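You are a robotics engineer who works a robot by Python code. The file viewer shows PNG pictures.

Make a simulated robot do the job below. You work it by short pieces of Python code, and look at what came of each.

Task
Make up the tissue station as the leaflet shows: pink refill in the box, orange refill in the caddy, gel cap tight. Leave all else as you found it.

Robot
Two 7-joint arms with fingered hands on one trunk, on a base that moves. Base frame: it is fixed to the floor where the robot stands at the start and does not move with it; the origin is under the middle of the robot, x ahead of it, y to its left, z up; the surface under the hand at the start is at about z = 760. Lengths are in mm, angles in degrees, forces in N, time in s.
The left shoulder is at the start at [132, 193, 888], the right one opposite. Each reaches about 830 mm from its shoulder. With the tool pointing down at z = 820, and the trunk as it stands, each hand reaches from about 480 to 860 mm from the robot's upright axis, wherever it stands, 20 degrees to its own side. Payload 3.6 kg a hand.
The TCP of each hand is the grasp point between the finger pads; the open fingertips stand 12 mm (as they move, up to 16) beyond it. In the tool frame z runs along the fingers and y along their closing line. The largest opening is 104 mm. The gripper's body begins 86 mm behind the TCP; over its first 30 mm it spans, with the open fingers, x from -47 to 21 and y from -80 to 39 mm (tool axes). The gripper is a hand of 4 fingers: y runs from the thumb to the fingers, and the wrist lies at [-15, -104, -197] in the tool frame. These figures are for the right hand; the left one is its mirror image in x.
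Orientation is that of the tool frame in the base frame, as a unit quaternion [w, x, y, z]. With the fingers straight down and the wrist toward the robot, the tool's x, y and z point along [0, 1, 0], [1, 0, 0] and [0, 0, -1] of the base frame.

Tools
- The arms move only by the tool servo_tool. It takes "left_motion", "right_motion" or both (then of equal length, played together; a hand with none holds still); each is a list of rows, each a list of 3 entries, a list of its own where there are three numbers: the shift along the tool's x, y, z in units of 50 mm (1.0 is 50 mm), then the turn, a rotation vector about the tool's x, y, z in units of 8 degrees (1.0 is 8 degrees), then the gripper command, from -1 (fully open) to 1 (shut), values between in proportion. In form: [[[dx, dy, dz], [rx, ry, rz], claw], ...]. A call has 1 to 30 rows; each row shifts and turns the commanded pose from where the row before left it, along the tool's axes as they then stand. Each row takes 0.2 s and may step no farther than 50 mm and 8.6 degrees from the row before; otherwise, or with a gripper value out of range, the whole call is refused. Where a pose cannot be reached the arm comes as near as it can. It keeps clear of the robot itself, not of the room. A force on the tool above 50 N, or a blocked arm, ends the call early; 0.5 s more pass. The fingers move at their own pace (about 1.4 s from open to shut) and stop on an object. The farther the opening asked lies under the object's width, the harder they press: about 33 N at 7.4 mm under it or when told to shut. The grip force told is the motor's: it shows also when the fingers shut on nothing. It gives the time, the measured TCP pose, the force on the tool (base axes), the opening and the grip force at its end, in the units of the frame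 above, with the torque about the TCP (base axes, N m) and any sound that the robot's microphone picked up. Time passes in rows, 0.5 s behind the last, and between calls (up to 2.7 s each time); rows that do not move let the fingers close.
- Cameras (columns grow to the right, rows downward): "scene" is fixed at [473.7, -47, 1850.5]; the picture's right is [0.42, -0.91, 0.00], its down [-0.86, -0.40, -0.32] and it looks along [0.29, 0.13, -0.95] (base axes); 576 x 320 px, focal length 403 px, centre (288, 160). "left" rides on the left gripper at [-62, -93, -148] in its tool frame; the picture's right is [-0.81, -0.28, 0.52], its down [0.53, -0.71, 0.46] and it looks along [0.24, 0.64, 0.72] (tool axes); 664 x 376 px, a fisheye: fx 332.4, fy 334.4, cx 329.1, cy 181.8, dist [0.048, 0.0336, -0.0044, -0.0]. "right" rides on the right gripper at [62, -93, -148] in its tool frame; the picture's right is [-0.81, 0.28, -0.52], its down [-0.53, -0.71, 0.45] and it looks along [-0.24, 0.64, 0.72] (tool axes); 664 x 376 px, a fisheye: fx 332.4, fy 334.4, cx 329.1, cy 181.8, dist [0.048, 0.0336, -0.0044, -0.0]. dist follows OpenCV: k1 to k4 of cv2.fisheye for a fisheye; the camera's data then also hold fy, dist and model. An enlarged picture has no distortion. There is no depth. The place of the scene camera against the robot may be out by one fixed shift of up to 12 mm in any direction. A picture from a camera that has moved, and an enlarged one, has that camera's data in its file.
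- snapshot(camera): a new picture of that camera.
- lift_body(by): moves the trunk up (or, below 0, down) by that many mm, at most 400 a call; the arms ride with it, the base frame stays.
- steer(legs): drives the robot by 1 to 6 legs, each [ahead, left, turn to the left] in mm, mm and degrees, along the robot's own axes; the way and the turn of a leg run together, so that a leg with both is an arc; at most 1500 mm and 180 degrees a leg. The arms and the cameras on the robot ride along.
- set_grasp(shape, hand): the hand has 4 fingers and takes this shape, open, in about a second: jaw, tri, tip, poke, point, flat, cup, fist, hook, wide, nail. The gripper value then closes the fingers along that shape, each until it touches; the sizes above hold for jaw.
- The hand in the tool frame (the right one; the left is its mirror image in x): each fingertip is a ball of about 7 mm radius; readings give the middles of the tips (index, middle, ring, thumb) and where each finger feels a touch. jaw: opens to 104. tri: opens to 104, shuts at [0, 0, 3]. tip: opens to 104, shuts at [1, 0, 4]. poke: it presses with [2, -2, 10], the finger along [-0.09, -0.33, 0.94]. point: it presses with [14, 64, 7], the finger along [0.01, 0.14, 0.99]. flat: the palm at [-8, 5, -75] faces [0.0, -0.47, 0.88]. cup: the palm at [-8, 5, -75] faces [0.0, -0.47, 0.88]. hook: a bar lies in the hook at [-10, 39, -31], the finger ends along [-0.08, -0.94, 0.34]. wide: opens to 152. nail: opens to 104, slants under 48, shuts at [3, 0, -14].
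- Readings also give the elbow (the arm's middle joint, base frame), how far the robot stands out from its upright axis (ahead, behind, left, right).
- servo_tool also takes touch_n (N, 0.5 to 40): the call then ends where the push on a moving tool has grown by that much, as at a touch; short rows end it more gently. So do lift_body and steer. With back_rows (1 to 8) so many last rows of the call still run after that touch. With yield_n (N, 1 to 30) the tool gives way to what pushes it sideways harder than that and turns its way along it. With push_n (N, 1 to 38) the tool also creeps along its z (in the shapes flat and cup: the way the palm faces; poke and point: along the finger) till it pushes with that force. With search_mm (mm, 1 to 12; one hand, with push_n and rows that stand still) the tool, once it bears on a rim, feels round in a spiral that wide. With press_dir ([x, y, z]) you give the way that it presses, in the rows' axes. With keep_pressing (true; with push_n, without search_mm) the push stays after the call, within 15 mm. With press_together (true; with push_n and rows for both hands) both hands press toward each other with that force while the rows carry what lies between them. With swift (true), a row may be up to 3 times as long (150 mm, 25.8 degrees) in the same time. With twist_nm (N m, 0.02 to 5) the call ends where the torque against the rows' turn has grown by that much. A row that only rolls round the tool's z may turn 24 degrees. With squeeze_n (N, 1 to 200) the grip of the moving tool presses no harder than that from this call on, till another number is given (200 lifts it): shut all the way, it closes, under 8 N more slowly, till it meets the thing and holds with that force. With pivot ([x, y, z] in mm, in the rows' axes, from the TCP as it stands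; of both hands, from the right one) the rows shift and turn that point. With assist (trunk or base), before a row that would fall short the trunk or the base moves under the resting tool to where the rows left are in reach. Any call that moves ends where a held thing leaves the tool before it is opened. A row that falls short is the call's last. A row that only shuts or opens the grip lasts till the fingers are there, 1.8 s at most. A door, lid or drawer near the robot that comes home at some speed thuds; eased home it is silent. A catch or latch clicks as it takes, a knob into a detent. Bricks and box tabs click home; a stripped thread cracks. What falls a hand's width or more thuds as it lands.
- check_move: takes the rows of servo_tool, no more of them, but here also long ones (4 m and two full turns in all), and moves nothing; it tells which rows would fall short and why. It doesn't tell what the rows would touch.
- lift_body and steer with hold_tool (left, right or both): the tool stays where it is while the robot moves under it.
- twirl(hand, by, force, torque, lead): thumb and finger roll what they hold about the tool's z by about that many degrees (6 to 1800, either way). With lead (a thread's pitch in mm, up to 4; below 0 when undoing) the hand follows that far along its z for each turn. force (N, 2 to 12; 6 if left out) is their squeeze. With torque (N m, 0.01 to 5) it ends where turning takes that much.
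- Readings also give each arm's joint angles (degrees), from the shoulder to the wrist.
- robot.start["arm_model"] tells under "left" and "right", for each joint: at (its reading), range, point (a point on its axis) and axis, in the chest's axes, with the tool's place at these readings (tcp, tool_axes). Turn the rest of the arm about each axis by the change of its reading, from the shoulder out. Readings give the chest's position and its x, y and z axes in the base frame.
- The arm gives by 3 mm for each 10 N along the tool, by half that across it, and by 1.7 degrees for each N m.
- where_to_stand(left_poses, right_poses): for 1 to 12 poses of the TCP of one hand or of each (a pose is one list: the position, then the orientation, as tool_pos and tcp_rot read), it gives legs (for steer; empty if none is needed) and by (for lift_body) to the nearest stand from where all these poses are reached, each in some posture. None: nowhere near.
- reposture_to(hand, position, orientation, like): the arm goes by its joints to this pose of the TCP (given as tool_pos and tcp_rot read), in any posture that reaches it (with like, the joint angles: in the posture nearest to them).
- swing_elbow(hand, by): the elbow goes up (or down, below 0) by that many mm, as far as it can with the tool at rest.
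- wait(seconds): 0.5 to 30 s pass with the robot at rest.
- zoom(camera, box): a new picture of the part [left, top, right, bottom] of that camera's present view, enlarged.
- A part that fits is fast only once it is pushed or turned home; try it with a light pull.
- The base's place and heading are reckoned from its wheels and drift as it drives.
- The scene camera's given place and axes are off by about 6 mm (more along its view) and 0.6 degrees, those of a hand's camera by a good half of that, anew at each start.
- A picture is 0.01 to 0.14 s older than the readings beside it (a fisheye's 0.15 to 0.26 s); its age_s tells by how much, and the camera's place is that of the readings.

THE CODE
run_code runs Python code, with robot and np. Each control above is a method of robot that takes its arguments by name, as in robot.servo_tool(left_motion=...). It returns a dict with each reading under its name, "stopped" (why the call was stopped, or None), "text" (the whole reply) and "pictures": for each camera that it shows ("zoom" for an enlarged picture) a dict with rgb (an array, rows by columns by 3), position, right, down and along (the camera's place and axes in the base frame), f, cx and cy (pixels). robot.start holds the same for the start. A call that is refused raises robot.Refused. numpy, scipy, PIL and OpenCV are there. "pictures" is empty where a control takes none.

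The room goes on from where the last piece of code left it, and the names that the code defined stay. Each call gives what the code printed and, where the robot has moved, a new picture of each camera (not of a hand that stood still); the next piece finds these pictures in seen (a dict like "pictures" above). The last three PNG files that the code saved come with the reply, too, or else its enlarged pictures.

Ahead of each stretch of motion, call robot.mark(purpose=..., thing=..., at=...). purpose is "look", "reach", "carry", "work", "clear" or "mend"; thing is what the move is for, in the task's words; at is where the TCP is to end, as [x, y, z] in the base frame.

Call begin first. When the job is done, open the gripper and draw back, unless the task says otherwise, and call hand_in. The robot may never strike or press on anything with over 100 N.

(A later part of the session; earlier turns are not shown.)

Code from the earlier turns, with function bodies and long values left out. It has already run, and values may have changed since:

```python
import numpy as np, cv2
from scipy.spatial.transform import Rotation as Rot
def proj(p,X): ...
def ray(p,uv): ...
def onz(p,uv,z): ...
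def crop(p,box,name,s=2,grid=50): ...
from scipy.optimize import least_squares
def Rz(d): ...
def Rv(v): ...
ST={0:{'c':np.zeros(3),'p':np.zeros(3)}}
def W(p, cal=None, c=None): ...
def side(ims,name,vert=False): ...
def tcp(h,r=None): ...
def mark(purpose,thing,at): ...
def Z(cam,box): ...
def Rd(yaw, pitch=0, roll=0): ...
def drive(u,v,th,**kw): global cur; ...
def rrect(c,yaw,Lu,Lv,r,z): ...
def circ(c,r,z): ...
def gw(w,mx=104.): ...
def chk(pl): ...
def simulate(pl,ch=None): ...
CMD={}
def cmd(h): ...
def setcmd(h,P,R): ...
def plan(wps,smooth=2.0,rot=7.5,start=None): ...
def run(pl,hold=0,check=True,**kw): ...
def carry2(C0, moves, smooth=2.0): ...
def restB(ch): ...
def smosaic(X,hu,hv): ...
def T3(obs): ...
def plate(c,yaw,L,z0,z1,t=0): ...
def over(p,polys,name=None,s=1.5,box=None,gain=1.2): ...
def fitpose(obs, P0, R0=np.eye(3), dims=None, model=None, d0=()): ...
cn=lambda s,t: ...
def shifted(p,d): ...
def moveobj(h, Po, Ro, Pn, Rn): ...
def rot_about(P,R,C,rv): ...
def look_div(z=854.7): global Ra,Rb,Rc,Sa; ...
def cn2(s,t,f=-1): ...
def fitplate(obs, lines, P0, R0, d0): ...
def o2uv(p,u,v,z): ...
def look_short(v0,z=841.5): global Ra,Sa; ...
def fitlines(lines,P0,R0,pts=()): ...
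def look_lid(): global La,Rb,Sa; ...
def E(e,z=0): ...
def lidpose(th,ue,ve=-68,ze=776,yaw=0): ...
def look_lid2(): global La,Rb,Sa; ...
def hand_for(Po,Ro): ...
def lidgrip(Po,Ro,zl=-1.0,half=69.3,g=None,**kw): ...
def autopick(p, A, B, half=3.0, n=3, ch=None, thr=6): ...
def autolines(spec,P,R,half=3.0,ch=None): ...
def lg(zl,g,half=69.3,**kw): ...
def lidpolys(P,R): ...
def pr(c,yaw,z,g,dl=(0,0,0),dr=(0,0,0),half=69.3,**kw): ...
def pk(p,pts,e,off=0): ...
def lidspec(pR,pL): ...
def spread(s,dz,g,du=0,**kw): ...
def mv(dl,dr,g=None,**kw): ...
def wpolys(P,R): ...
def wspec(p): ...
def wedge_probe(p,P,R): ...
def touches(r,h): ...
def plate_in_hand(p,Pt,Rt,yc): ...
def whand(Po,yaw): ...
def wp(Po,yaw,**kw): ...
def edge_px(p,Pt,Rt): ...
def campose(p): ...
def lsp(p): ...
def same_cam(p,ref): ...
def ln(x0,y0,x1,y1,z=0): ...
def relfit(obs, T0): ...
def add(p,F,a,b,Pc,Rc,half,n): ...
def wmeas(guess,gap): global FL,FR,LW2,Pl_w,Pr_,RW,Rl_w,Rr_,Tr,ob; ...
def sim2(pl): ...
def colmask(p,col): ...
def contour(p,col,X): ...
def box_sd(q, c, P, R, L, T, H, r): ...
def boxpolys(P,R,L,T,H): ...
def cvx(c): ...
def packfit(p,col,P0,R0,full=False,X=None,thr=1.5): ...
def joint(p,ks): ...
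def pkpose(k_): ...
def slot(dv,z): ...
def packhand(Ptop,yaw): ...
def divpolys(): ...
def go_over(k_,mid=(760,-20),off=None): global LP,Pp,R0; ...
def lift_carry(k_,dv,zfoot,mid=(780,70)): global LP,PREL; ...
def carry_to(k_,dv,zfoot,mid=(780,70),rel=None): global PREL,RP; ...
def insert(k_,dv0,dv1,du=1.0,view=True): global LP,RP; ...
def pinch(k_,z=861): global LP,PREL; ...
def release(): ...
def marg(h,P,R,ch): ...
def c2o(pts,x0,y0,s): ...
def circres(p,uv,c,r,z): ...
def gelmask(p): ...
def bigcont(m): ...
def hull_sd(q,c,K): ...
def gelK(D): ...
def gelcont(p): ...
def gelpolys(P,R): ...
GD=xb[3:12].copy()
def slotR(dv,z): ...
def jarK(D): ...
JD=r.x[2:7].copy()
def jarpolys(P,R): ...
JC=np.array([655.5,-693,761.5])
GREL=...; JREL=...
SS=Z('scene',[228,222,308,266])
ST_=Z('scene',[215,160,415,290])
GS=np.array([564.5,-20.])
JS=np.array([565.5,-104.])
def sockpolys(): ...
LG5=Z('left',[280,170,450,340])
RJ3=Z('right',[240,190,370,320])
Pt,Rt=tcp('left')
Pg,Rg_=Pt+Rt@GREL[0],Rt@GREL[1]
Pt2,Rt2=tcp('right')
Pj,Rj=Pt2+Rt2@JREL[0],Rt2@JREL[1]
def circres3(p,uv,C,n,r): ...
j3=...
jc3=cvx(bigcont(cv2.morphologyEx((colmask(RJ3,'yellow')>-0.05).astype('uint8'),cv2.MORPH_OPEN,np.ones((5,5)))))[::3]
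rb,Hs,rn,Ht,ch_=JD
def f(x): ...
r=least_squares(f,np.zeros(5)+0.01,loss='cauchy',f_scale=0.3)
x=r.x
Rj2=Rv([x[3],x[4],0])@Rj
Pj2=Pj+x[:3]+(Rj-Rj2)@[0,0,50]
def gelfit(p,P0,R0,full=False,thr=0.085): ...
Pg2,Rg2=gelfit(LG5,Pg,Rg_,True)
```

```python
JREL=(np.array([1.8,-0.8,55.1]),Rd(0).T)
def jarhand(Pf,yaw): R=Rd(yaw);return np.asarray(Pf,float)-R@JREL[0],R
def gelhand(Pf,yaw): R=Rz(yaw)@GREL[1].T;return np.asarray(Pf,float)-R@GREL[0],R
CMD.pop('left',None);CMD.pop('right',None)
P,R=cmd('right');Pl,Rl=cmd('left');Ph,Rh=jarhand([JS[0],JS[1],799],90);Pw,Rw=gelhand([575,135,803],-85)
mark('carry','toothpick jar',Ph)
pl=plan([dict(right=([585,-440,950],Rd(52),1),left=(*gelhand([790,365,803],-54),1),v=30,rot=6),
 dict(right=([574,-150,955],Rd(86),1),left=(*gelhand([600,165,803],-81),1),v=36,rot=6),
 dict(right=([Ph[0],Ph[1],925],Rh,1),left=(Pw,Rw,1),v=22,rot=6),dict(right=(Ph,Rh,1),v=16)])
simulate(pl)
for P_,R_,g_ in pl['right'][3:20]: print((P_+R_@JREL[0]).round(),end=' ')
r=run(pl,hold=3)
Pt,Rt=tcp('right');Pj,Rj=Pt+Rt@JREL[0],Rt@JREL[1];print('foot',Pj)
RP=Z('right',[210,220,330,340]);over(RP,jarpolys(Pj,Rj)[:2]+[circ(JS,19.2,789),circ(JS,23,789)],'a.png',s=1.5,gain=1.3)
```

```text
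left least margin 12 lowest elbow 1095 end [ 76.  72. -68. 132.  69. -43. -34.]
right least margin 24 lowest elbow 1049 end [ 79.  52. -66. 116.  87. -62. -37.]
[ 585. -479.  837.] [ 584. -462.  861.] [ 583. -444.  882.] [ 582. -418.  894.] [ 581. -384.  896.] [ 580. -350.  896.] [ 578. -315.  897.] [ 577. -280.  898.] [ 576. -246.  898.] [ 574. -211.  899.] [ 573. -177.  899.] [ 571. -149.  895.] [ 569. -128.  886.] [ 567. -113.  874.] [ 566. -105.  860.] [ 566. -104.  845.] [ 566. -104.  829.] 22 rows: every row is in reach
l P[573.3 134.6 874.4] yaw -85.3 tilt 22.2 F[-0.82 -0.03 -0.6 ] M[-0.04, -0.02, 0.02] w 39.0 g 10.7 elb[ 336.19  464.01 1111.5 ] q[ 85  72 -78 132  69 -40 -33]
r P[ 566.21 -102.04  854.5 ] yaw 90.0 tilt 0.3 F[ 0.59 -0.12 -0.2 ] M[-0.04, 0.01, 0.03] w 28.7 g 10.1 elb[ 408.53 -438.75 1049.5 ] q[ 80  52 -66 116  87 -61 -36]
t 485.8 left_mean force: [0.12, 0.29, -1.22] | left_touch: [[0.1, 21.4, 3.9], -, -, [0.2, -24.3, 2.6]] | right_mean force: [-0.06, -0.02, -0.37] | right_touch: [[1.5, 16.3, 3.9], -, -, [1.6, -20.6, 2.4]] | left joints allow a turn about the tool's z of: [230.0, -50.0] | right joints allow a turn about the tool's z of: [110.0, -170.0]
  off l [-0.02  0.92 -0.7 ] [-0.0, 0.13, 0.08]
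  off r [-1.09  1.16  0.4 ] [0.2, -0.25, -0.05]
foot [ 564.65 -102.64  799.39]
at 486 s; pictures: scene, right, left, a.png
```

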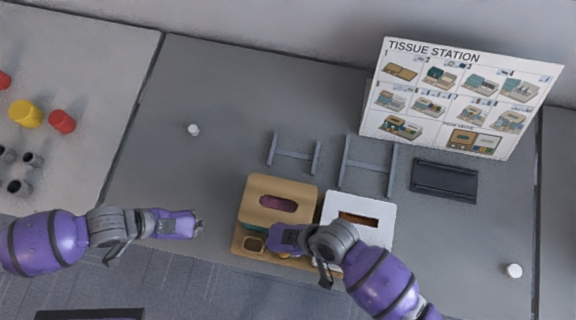

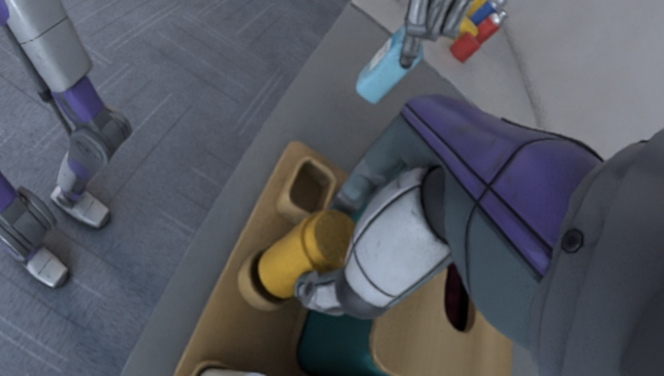

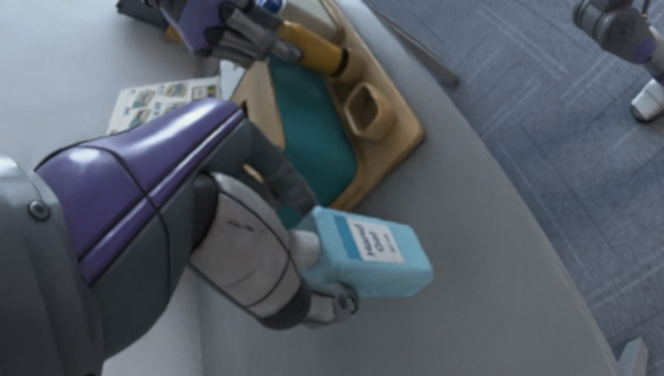

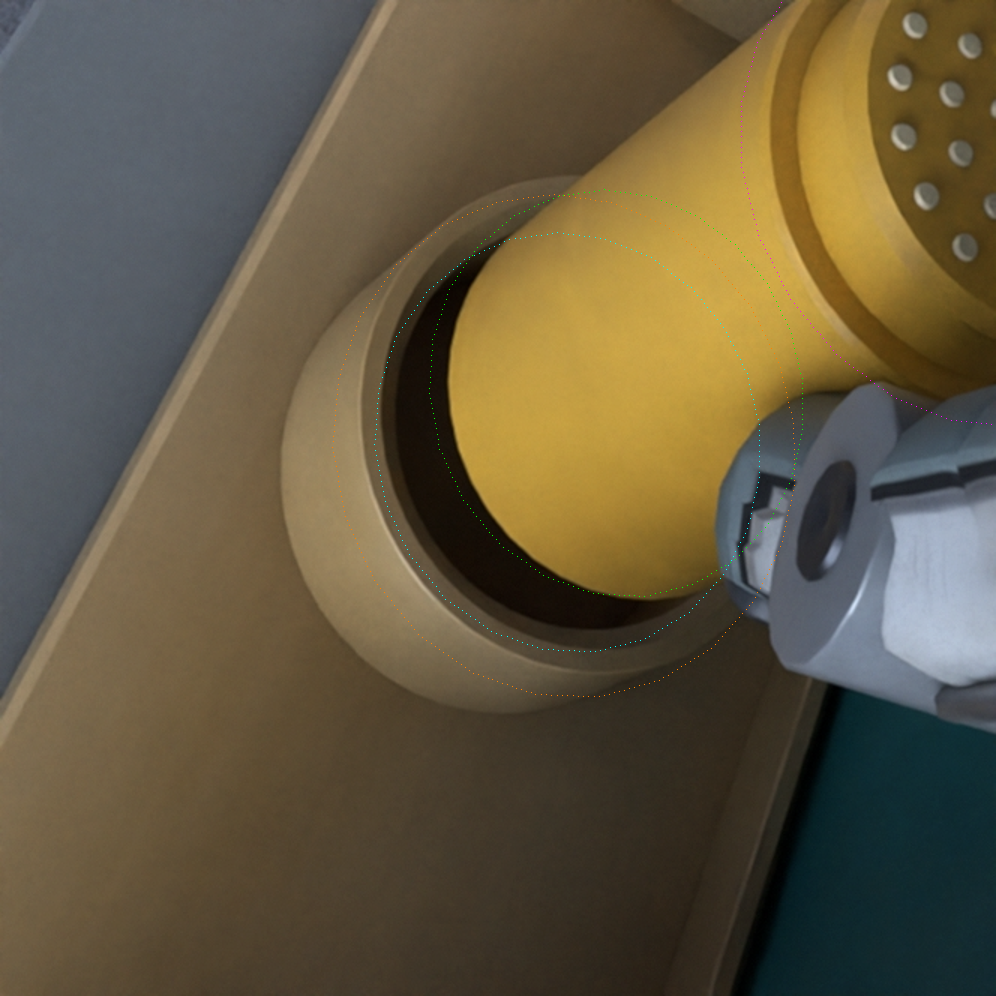

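```python
so=[c2o(x,0,0,1.5) for x in ([(396,410),(420,505),(500,600),(590,629),(430,300),(500,240),(680,600)],[(360,400),(400,545),(500,645),(590,672),(420,245),(560,177)],[(282,460),(340,635),(500,713)])]
def f(x): return np.concatenate([circres(RP,so[0],x[:2],x[2],x[4]),circres(RP,so[1],x[:2],x[3],x[4]),circres(RP,so[2],x[:2],x[3],769.5)])
r=least_squares(f,[565,-104,19,23,789]);print('socket',r.x,np.abs(r.fun).mean());SK=r.x.copy()
j4=[c2o(x,0,0,1.5) for x in ([(868,80),(900,215),(960,285)],[(838,90),(870,215),(940,300)],[(797,130),(830,250),(920,350)],[(762,140),(800,270),(870,360)],[(448,380),(490,510),(560,578),(650,600),(480,275)])]
def f(x):
    R=Rv([x[3],x[4],0])@Rj;P=Pj+x[:3]+(Rj-R)@[0,0,50];n=R[:,2]
    return np.concatenate([circres3(RP,u,P+n*z,n,r_) for u,r_,z in zip(j4,(rn-ch_,rn,rn,rb,rb),(Ht,Ht-ch_,Hs,Hs-.8,1))]+[0.1*x])
r=least_squares(f,np.zeros(5)+0.01,loss='cauchy',f_scale=0.3);x=r.x;Rj2=Rv([x[3],x[4],0])@Rj;Pj2=Pj+x[:3]+(Rj-Rj2)@[0,0,50]
print(x,'foot',Pj2,'in tool',Rt.T@(Pj2-Pt))
LP=Z('left',[280,20,410,150]);over(LP,jarpolys(Pj2,Rj2)[:2]+[circ(SK[:2],SK[2],SK[4]),circ(SK[:2],SK[3],SK[4]),rrect(GS,0,32,48,8,SK[4])],'a.png',s=1.6,gain=1.4)
```

```text
socket [ 565.73 -102.55   18.71   22.4   791.79] 0.20150717386861738
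[ 1.39  0.76  0.25 -0.4  -0.46] foot [ 566.44 -102.23  799.64] in tool [ 0.01 -0.39 54.86]
at 486 s; pictures: a.png
```

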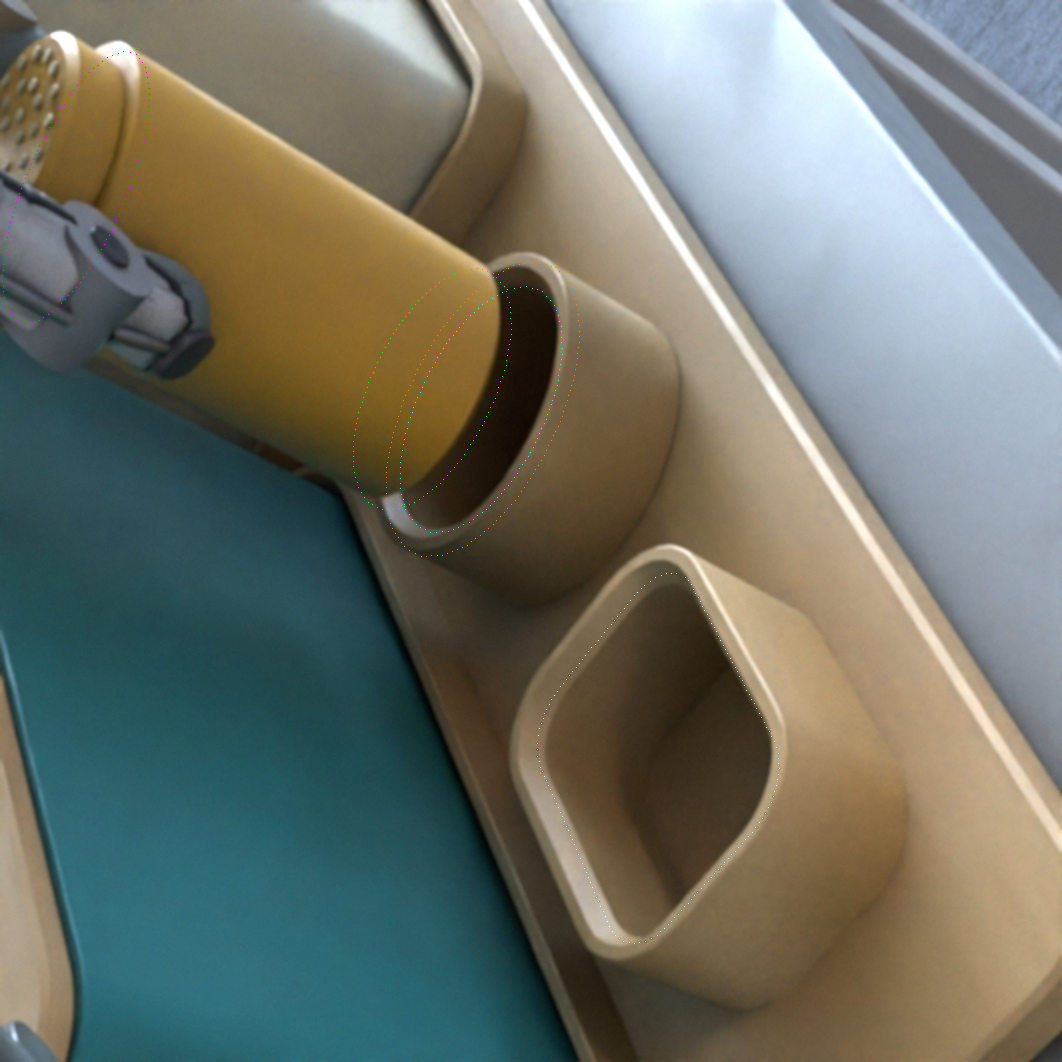

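```python
JREL=(np.array([0.0,-0.4,54.9]),Rd(0).T)
P,R=cmd('right');mark('carry','toothpick jar',P+[-0.6,-0.3,-31])
r=run(plan([dict(right=(P+[-0.6,-0.3,-6],R,1),v=4),dict(right=(P+[-0.6,-0.3,-35],R,1),v=4)],smooth=1),touch_n=4)
Pt,Rt=tcp('right');print('foot',Pt+Rt@JREL[0])
LP=Z('left',[280,20,410,150]);RP=Z('right',[210,200,350,340]);side([over(LP,[],s=1.2,gain=1.3),over(RP,[],s=1.2,gain=1.3)],'a.png')
```

```text
10 rows: every row is in reach
STOPPED stopped in row 10 (right hand): the force on the tool changed by as much as was asked; the commanded pose now lies on the row's line, as far along as the tool got
r P[ 565.6  -102.02  824.4 ] yaw 90.0 tilt 0.3 F[-2.1  -0.79  0.8 ] M[-0.02, 0.0, -0.02] w 29.4 g 10.0 elb[ 403.08 -434.46 1035.1 ] q[ 76  51 -67 114  85 -59 -39]
t 488.4 left_touch: [[-1.6, 20.5, 3.2], -, -, [-0.6, -25.8, 3.3]] | right_touch: [[2.3, 16.1, 4.1], -, -, [0.6, -20.1, 2.9]] | right joints allow a turn about the tool's z of: [110.0, -170.0] | stopped in row 10 (right hand): the force on the tool changed by as much as was asked; the commanded pose now lies on the row's line, as far along as the tool got
  off r [-1.1   1.48  5.3 ] [0.2, -0.25, -0.05]
foot [ 565.84 -102.22  769.5 ]
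at 488 s; pictures: scene, right, a.png
```

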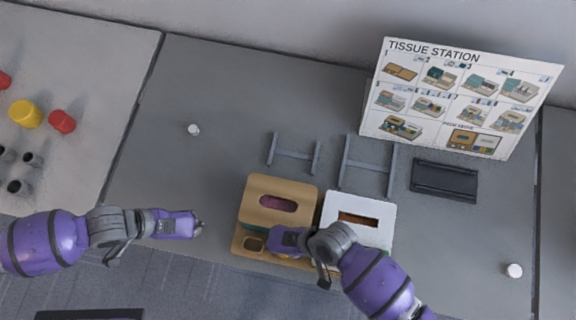

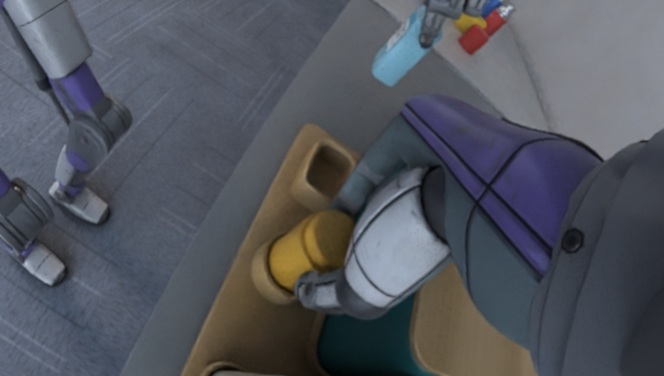

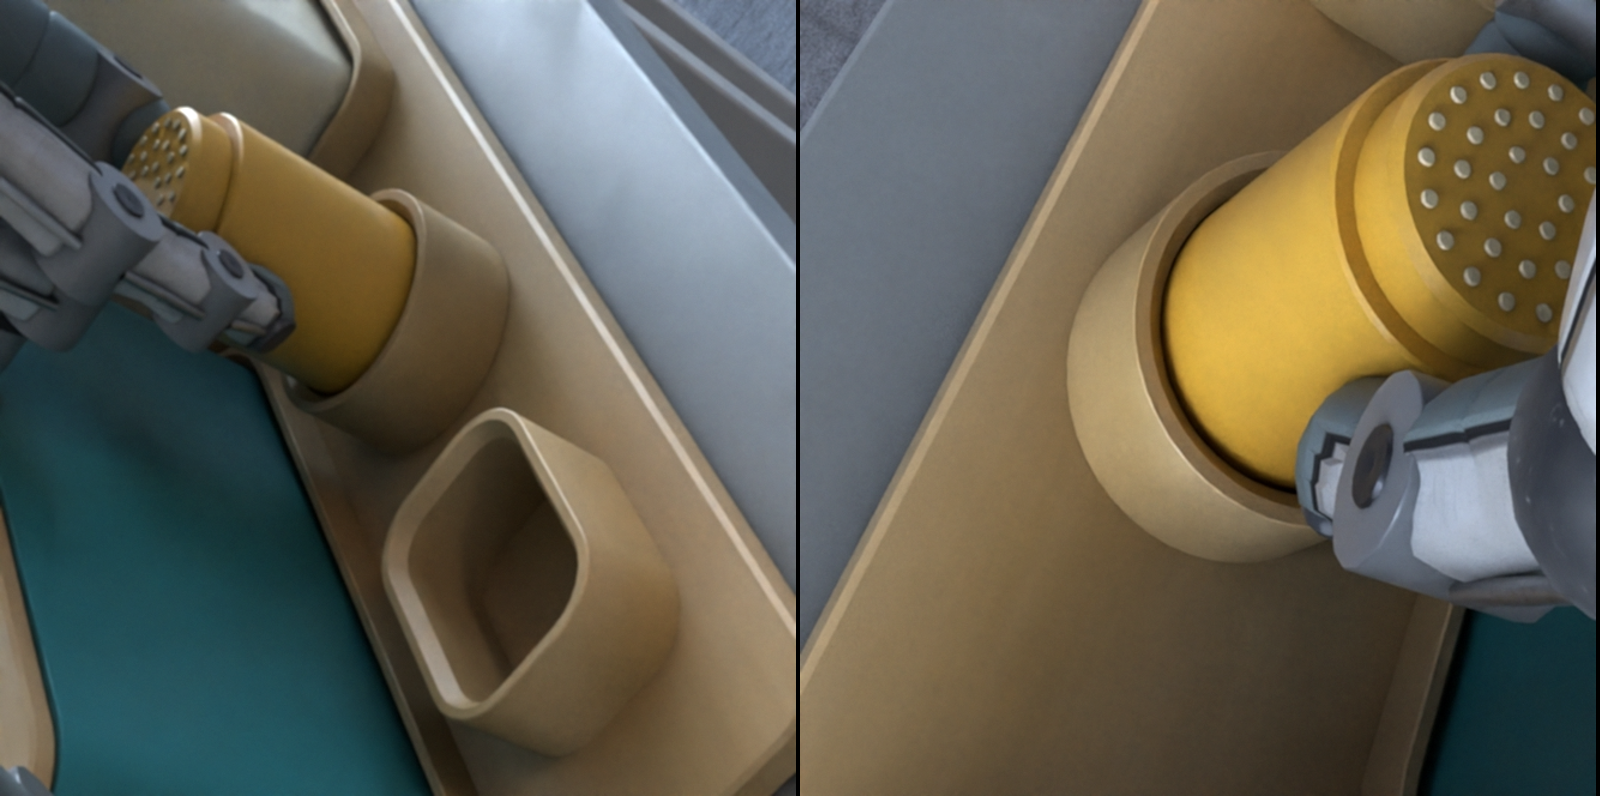

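```python
P,R=cmd('right');mark('clear','toothpick jar',P+[0,0,60])
r=run(plan([dict(right=(P,R,gw(56)),n=4)],smooth=0))
Pl,Rl=cmd('left');Ph,Rh=gelhand([GS[0],GS[1]+0.5,801],-90+0.5)
pl=plan([dict(right=(P+[-1,-1,45],R,gw(56)),left=(Pl,Rl,1),v=20),
 dict(right=([568,-135,928],Rd(82),gw(56)),left=(Pl,Rl,1),v=30),
 dict(right=([600,-400,930],Rd(20),gw(56)),left=(*gelhand([566,20,803],-88),1),v=42,rot=8.5),
 dict(right=([645,-665,840],Rd(-44),gw(56)),left=(Ph,Rh,1),v=42,rot=8.5),
 dict(right=([JC[0],JC[1],803],Rd(-50),gw(56)),v=18)])
simulate(pl);mark('carry','gel bottle (left); reach for the jar cap (right)',Ph)
r=run(pl,hold=3)
Pt,Rt=tcp('left');Pg,Rg_=Pt+Rt@GREL[0],Rt@GREL[1];print('foot',Pg,np.degrees(Rot.from_matrix(Rg_).as_rotvec()))
LP=Z('left',[350,200,490,340]);over(LP,gelpolys(Pg,Rg_)[:2]+[rrect(GS,0,31,47,8.5,791),rrect(GS,0,38,54,12,792)],'a.png',s=1.6,gain=1.3)
```

```text
4 rows: every row is in reach
r P[ 564.65 -103.66  824.2 ] yaw 90.1 tilt 0.5 F[-0.55 -0.7  -0.6 ] M[0.03, -0.03, 0.06] w 55.3 g 0.1 elb[ 402.98 -435.46 1036.7 ] q[ 76  51 -67 114  85 -59 -39]
t 490.9 left_mean force: [0.06, 0.01, -0.93] | left_touch: [[-0.9, 20.1, 3.7], -, -, [-1.3, -25.1, 2.8]] | right_mean force: [-0.77, -0.52, 0.45] | right_touch: [-, -, [-36.8, 26.7, -32.5], -] | right joints allow a turn about the tool's z of: [110.0, -170.0]
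  off r [-0.95 -1.64 -0.2 ] [0.1, -0.13, 0.11]
left least margin 10 lowest elbow 1027 end [ 80.  42. -74. 130.  48. -60. -13.]
right least margin 20 lowest elbow 1039 end [ 72.  71. -59.  53.  61. -41.  44.]
24 rows: every row is in reach
l P[562.35 -20.18 873.  ] yaw -90.0 tilt 22.0 F[ 0.92  0.52 -0.5 ] M[0.01, -0.0, -0.01] w 37.9 g 10.2 elb[ 440.46  367.49 1042.1 ] q[ 85  43 -79 130  49 -57 -10]
r P[ 655.64 -694.36  803.  ] yaw -49.9 tilt 0.3 F[-0.14  0.33  0.5 ] M[0.02, 0.03, 0.0] w 55.2 g 0.0 elb[ 334.35 -495.55 1092.8 ] q[ 72  70 -59  52  60 -41  44]
t 496.4 left_mean force: [0.11, -0.37, -1.23] | left_touch: [[-0.7, 20.7, 3.7], -, -, [-1.0, -24.6, 2.8]] | right_mean force: [0.15, -0.08, -0.17] | left joints allow a turn about the tool's z of: [230.0, -150.0] | right joints allow a turn about the tool's z of: [50.0, -10.0]
  off l [-0.37  0.51 -0.1 ] [0.12, 0.25, -0.12]
  off r [ 0.14 -1.36 -0.  ] [-0.25, 0.05, 0.06]
foot [563.81 -18.84 800.9 ] [ -0.1    0.29 -89.62]
at 496 s; pictures: scene, right, left, a.png
```

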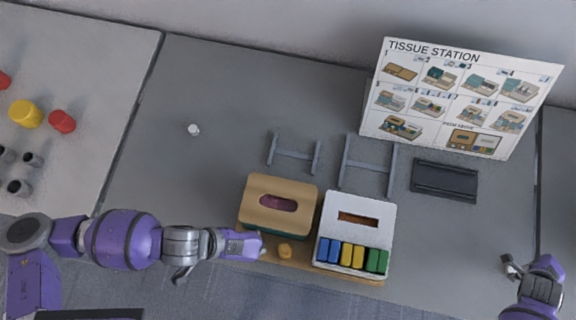

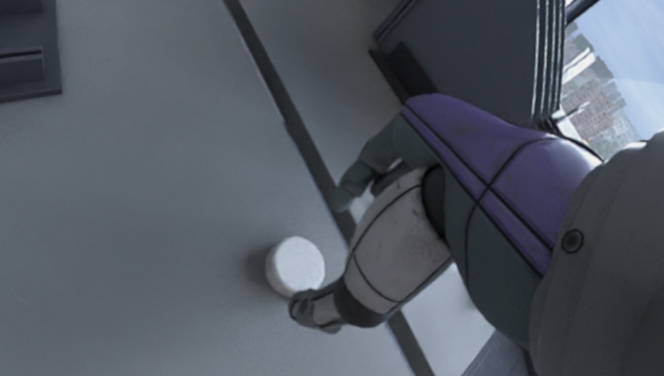

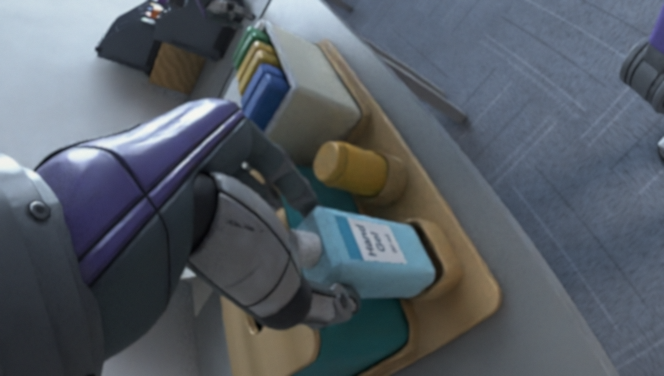

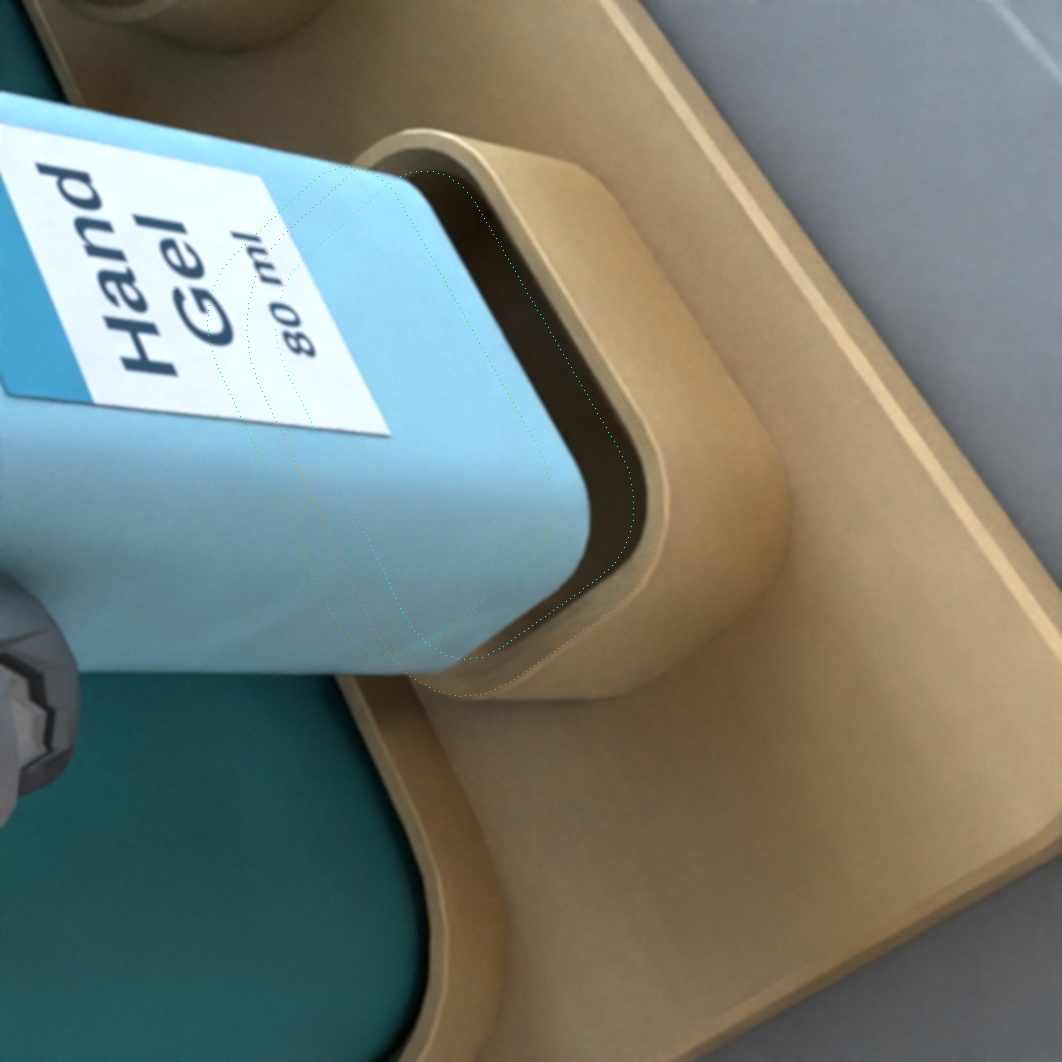

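```python
LG6=Z('left',[280,170,480,370]);crop(LG6,[0,0,664,664],'a.png',s=1.7)
SW2=Z('scene',[225,165,345,275]);over(SW2,[rrect([668.9,-65.5],0.5,129.4,179.3,16,863.5)],'b.png',s=2,gain=1.2)
```

```text
at 496 s; pictures: a.png, b.png
```

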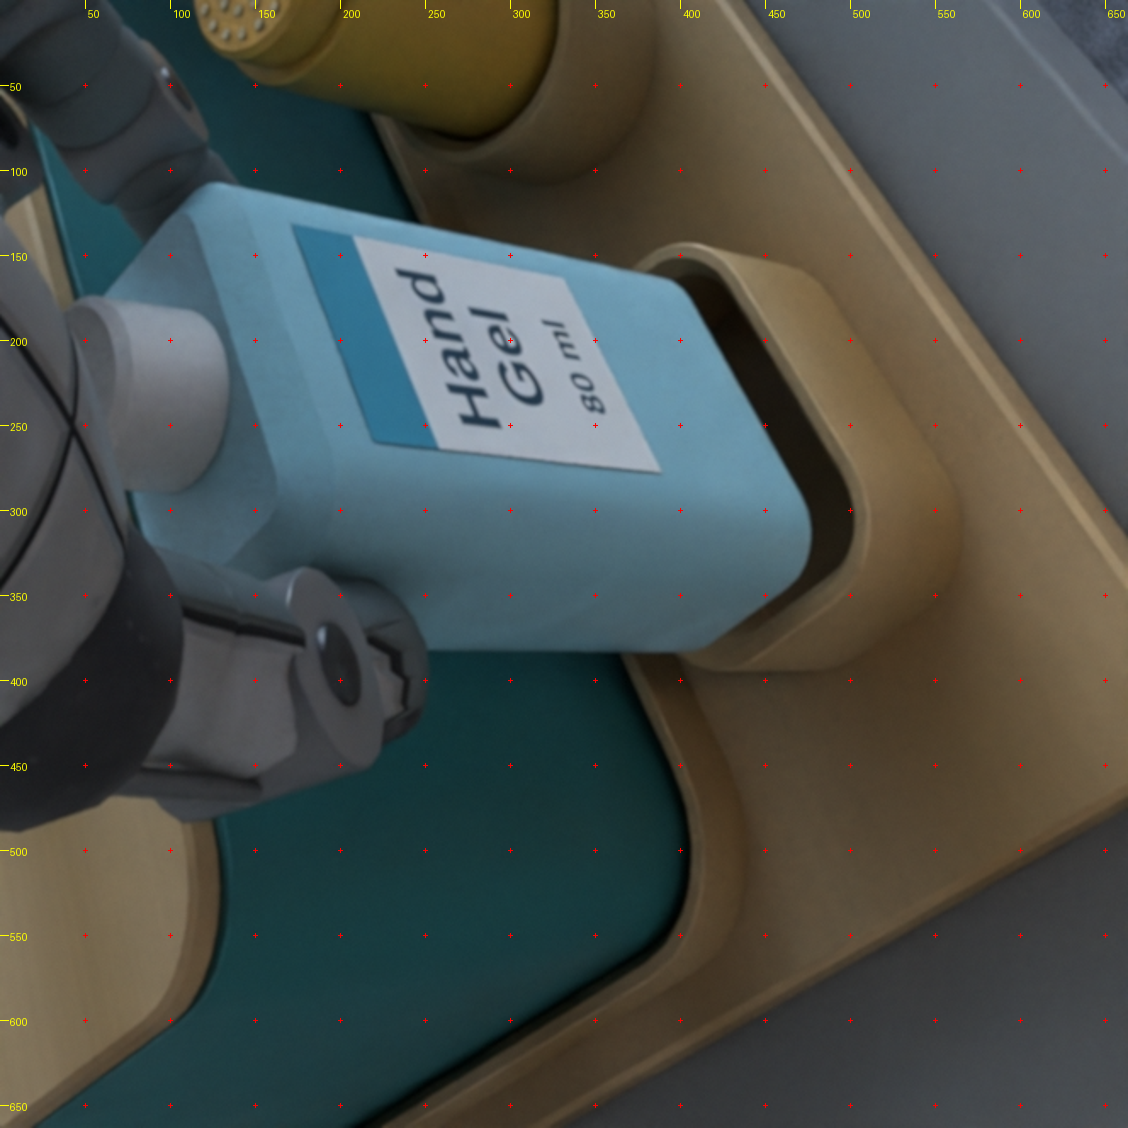

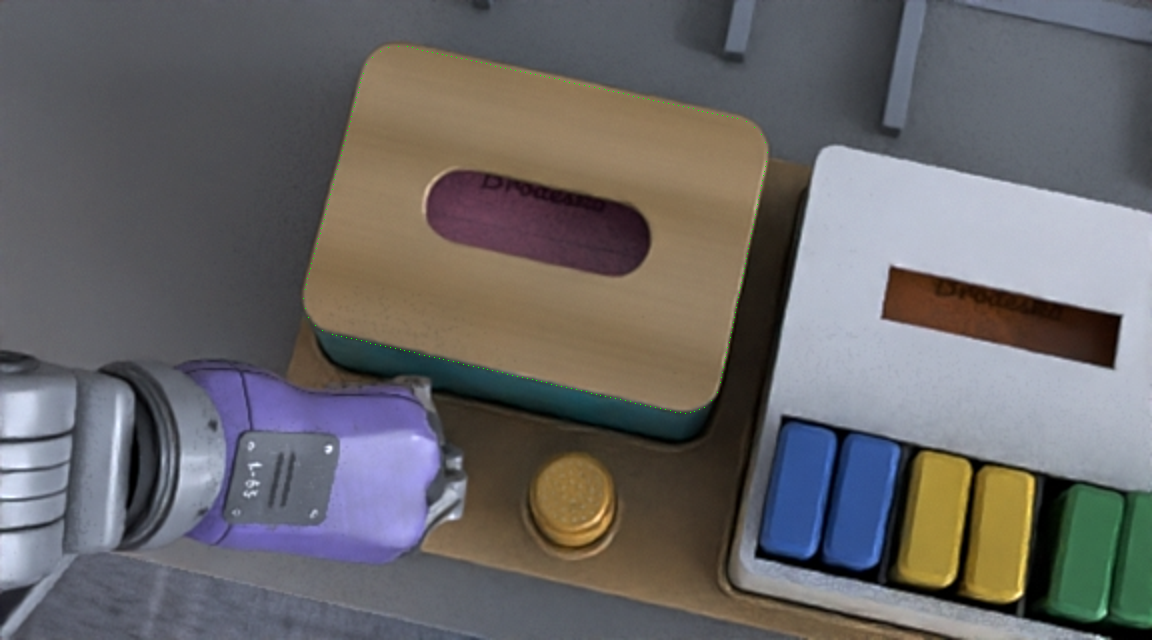

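```python
gsil=c2o([(103,290),(140,245),(190,195),(222,183),(400,220),(600,263),(672,280),(690,300),(750,405),(800,490),(811,535),(795,583),(750,617),(705,648),(680,653),(550,651),(440,650)],0,0,1.7)
gn=[c2o(x,0,0,1.7) for x in ([(229,378),(205,320),(210,460),(175,491)],[(130,370),(100,297)])]
o=np.array([0,0,69.])
def pose(x): R=Rv(x[3:6])@Rg_;return Pg+Rg_@o+x[:3]-R@o,R
def f(x):
    P,R=pose(x);n=R[:,2]
    return np.concatenate([hull_sd(W(LG6),gsil,gelK(GD)@R.T+P)-0.1,circres3(LG6,gn[0],P+n*GD[2],n,GD[6]),circres3(LG6,gn[1],P+n*(GD[2]+GD[7]-GD[8]),n,GD[6]),x*[0.1,0.3,0.1,0.3,0.05,0.2]])
r=least_squares(f,np.zeros(6)+0.01,loss='soft_l1',f_scale=0.3);Pg2,Rg2=pose(r.x);print(r.x,np.abs(r.fun).mean(),'foot',Pg2,'tilt',Rg2[:,2],'yaw',np.degrees(np.arctan2(Rg2[1,0],Rg2[0,0])))
def rrsd(X,c,yaw,Lu,Lv,rc):
    d=np.abs((X[:,:2]-c)@Rz(yaw)[:2,:2])-[Lu/2-rc,Lv/2-rc];return np.linalg.norm(np.maximum(d,0),axis=1)+np.minimum(d.max(1),0)-rc
si=c2o([(430,171),(470,188),(560,342),(630,452),(647,500),(632,557),(560,612),(500,652)],0,0,1.6)
so_=c2o([(420,128),(480,150),(372,150),(668,495),(640,590),(560,655)],0,0,1.6)
sb=c2o([(590,170),(690,325),(793,505),(760,600),(620,697)],0,0,1.6)
q=W(LP)
def f(x): return np.concatenate([rrsd(np.array([onz(q,a,x[3]-1.5) for a in si]),x[:2],x[2],31,47,9),rrsd(np.array([onz(q,a,x[3]) for a in so_]),x[:2],x[2],31+2*x[4],47+2*x[4],9+x[4]),rrsd(np.array([onz(q,a,769) for a in sb]),x[:2],x[2],31+2*x[4],47+2*x[4],9+x[4]),[(x[2]-0.5)*0.5]])
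r=least_squares(f,[564.5,-20,0.5,791.5,3.7]);print('socket',r.x,r.fun);GK=r.x.copy()
over(LG6,gelpolys(Pg2,Rg2)+[rrect(GK[:2],GK[2],31,47,9,GK[3]-1.5)],'a.png',s=1.5,gain=1.3)
```

```text
[-2.94  3.18  0.01  0.07 -0.15 -0.4 ] 0.153609541818569 foot [561.05 -15.58 800.9 ] tilt [ 0. -0.  1.] yaw -90.02605750790215
socket [564.69 -20.45   0.29 790.41   4.17] [ 0.16 -0.05 -0.54 -0.01  0.65  0.65  0.27  0.21  0.52  0.19  0.2  -0.33 -0.33 -0.11  0.4  -0.75  0.17 -0.18  0.22 -0.11]
at 496 s; pictures: a.png
```

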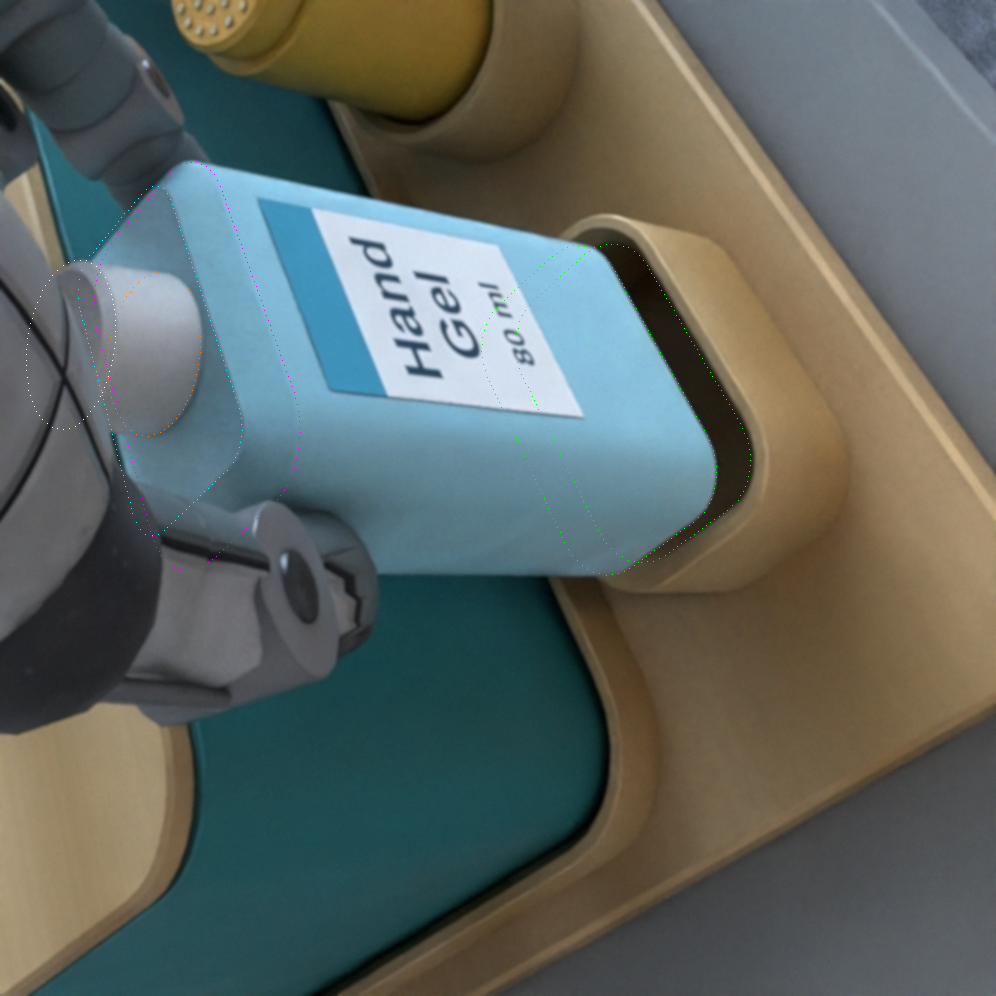

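```python
Pt,Rt=tcp('left');GREL=(Rt.T@(np.array([562.3,-16.6,799])-Pt),Rt.T@Rg2)
P,R=cmd('left');R2=Rz(0.4)@R;d=np.array([2.6,-3.9,0]);mark('carry','gel bottle',P+d+[0,0,-30])
r=run(plan([dict(left=(P+d+[0,0,-2],R2,1),v=3),dict(left=(P+d+[0,0,-12],R2,1),v=3),dict(left=(P+d+[0,0,-35],R2,1),v=4)],smooth=1),touch_n=4)
Pt,Rt=tcp('left');Pg,Rg_=Pt+Rt@GREL[0],Rt@GREL[1];print('foot',Pg)
LP=Z('left',[280,170,480,370]);over(LP,gelpolys(Pg,Rg_)+[rrect(GK[:2],GK[2],31,47,9,GK[3]-1.5)],'a.png',s=1.5,gain=1.3)
```

```text
12 rows: every row is in reach
STOPPED stopped in row 12 (left hand): the force on the tool changed by as much as was asked; the commanded pose now lies on the row's line, as far along as the tool got
l P[564.41 -23.05 843.4 ] yaw -89.5 tilt 22.1 F[-0.27  0.16  0.  ] M[-0.02, 0.0, -0.01] w 37.9 g 10.3 elb[ 439.09  362.36 1029.  ] q[ 82  42 -80 127  44 -54 -11]
t 499.4 left_touch: [[-1.2, 20.6, 3.9], -, -, [0.2, -25.5, 2.5]] | left joints allow a turn about the tool's z of: [230.0, -160.0] | stopped in row 12 (left hand): the force on the tool changed by as much as was asked; the commanded pose now lies on the row's line, as far along as the tool got
  off l [-0.91  1.54  5.3 ] [0.14, 0.23, -0.04]
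foot [564.36 -19.45 769.4 ]
at 499 s; pictures: scene, left, a.png
```

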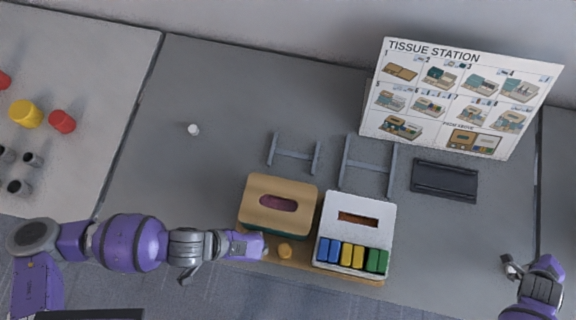

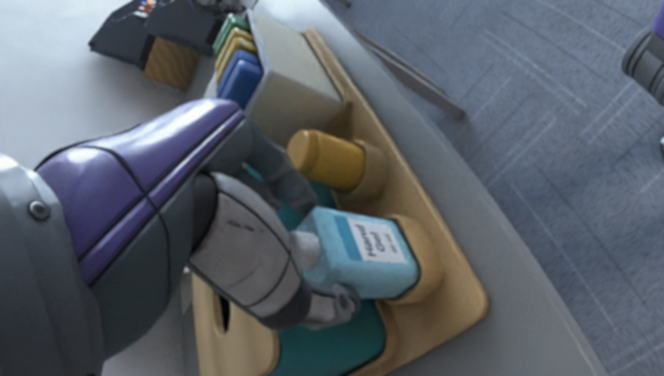

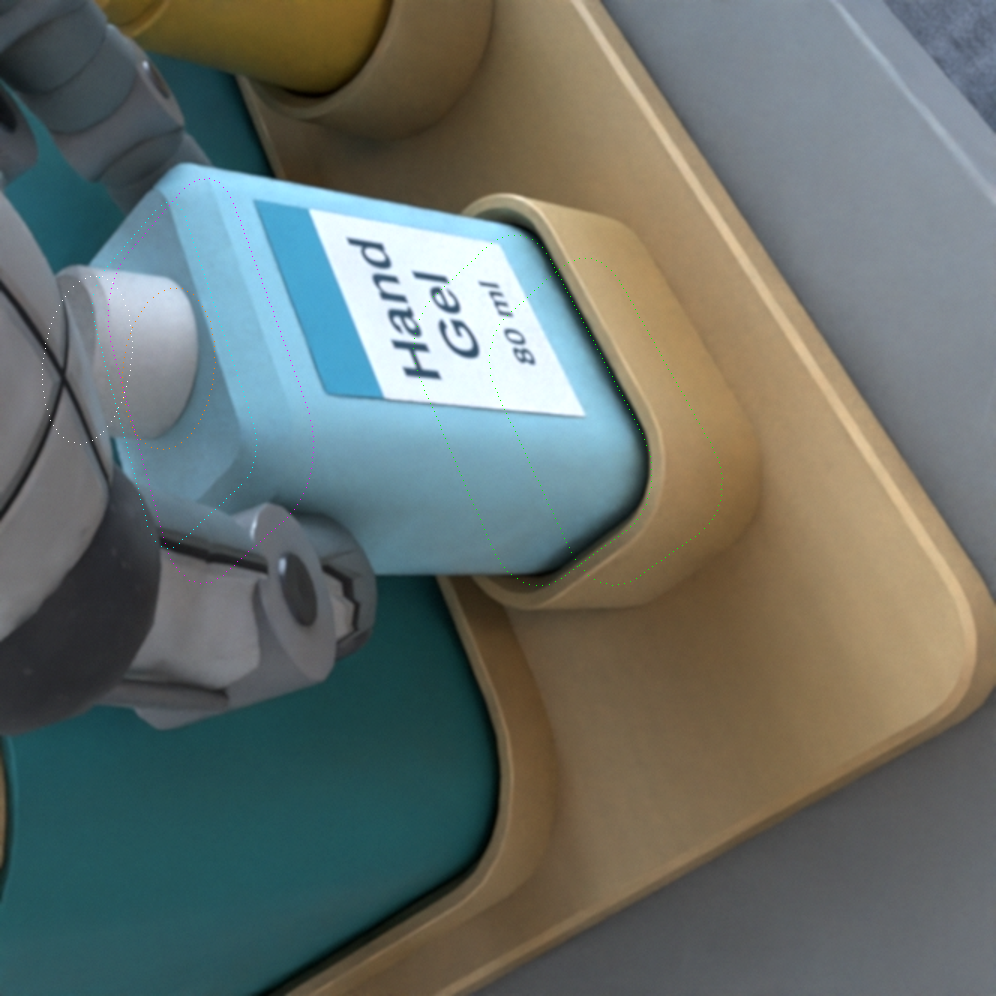

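```python
RC3=Z('right',[245,215,345,315]);SC1=Z('scene',[178,118,210,142]);SC2=Z('scene',[498,258,530,282])
crop(RC3,[0,0,664,664],'a.png',s=1.6);print(SC1['rgb'].shape)
crop(SC1,[150,0,450,320],'b.png',s=2.5);crop(SC2,[130,0,450,320],'c.png',s=2.5)
```

```text
(320, 576, 3)
at 499 s; pictures: a.png, b.png, c.png
```

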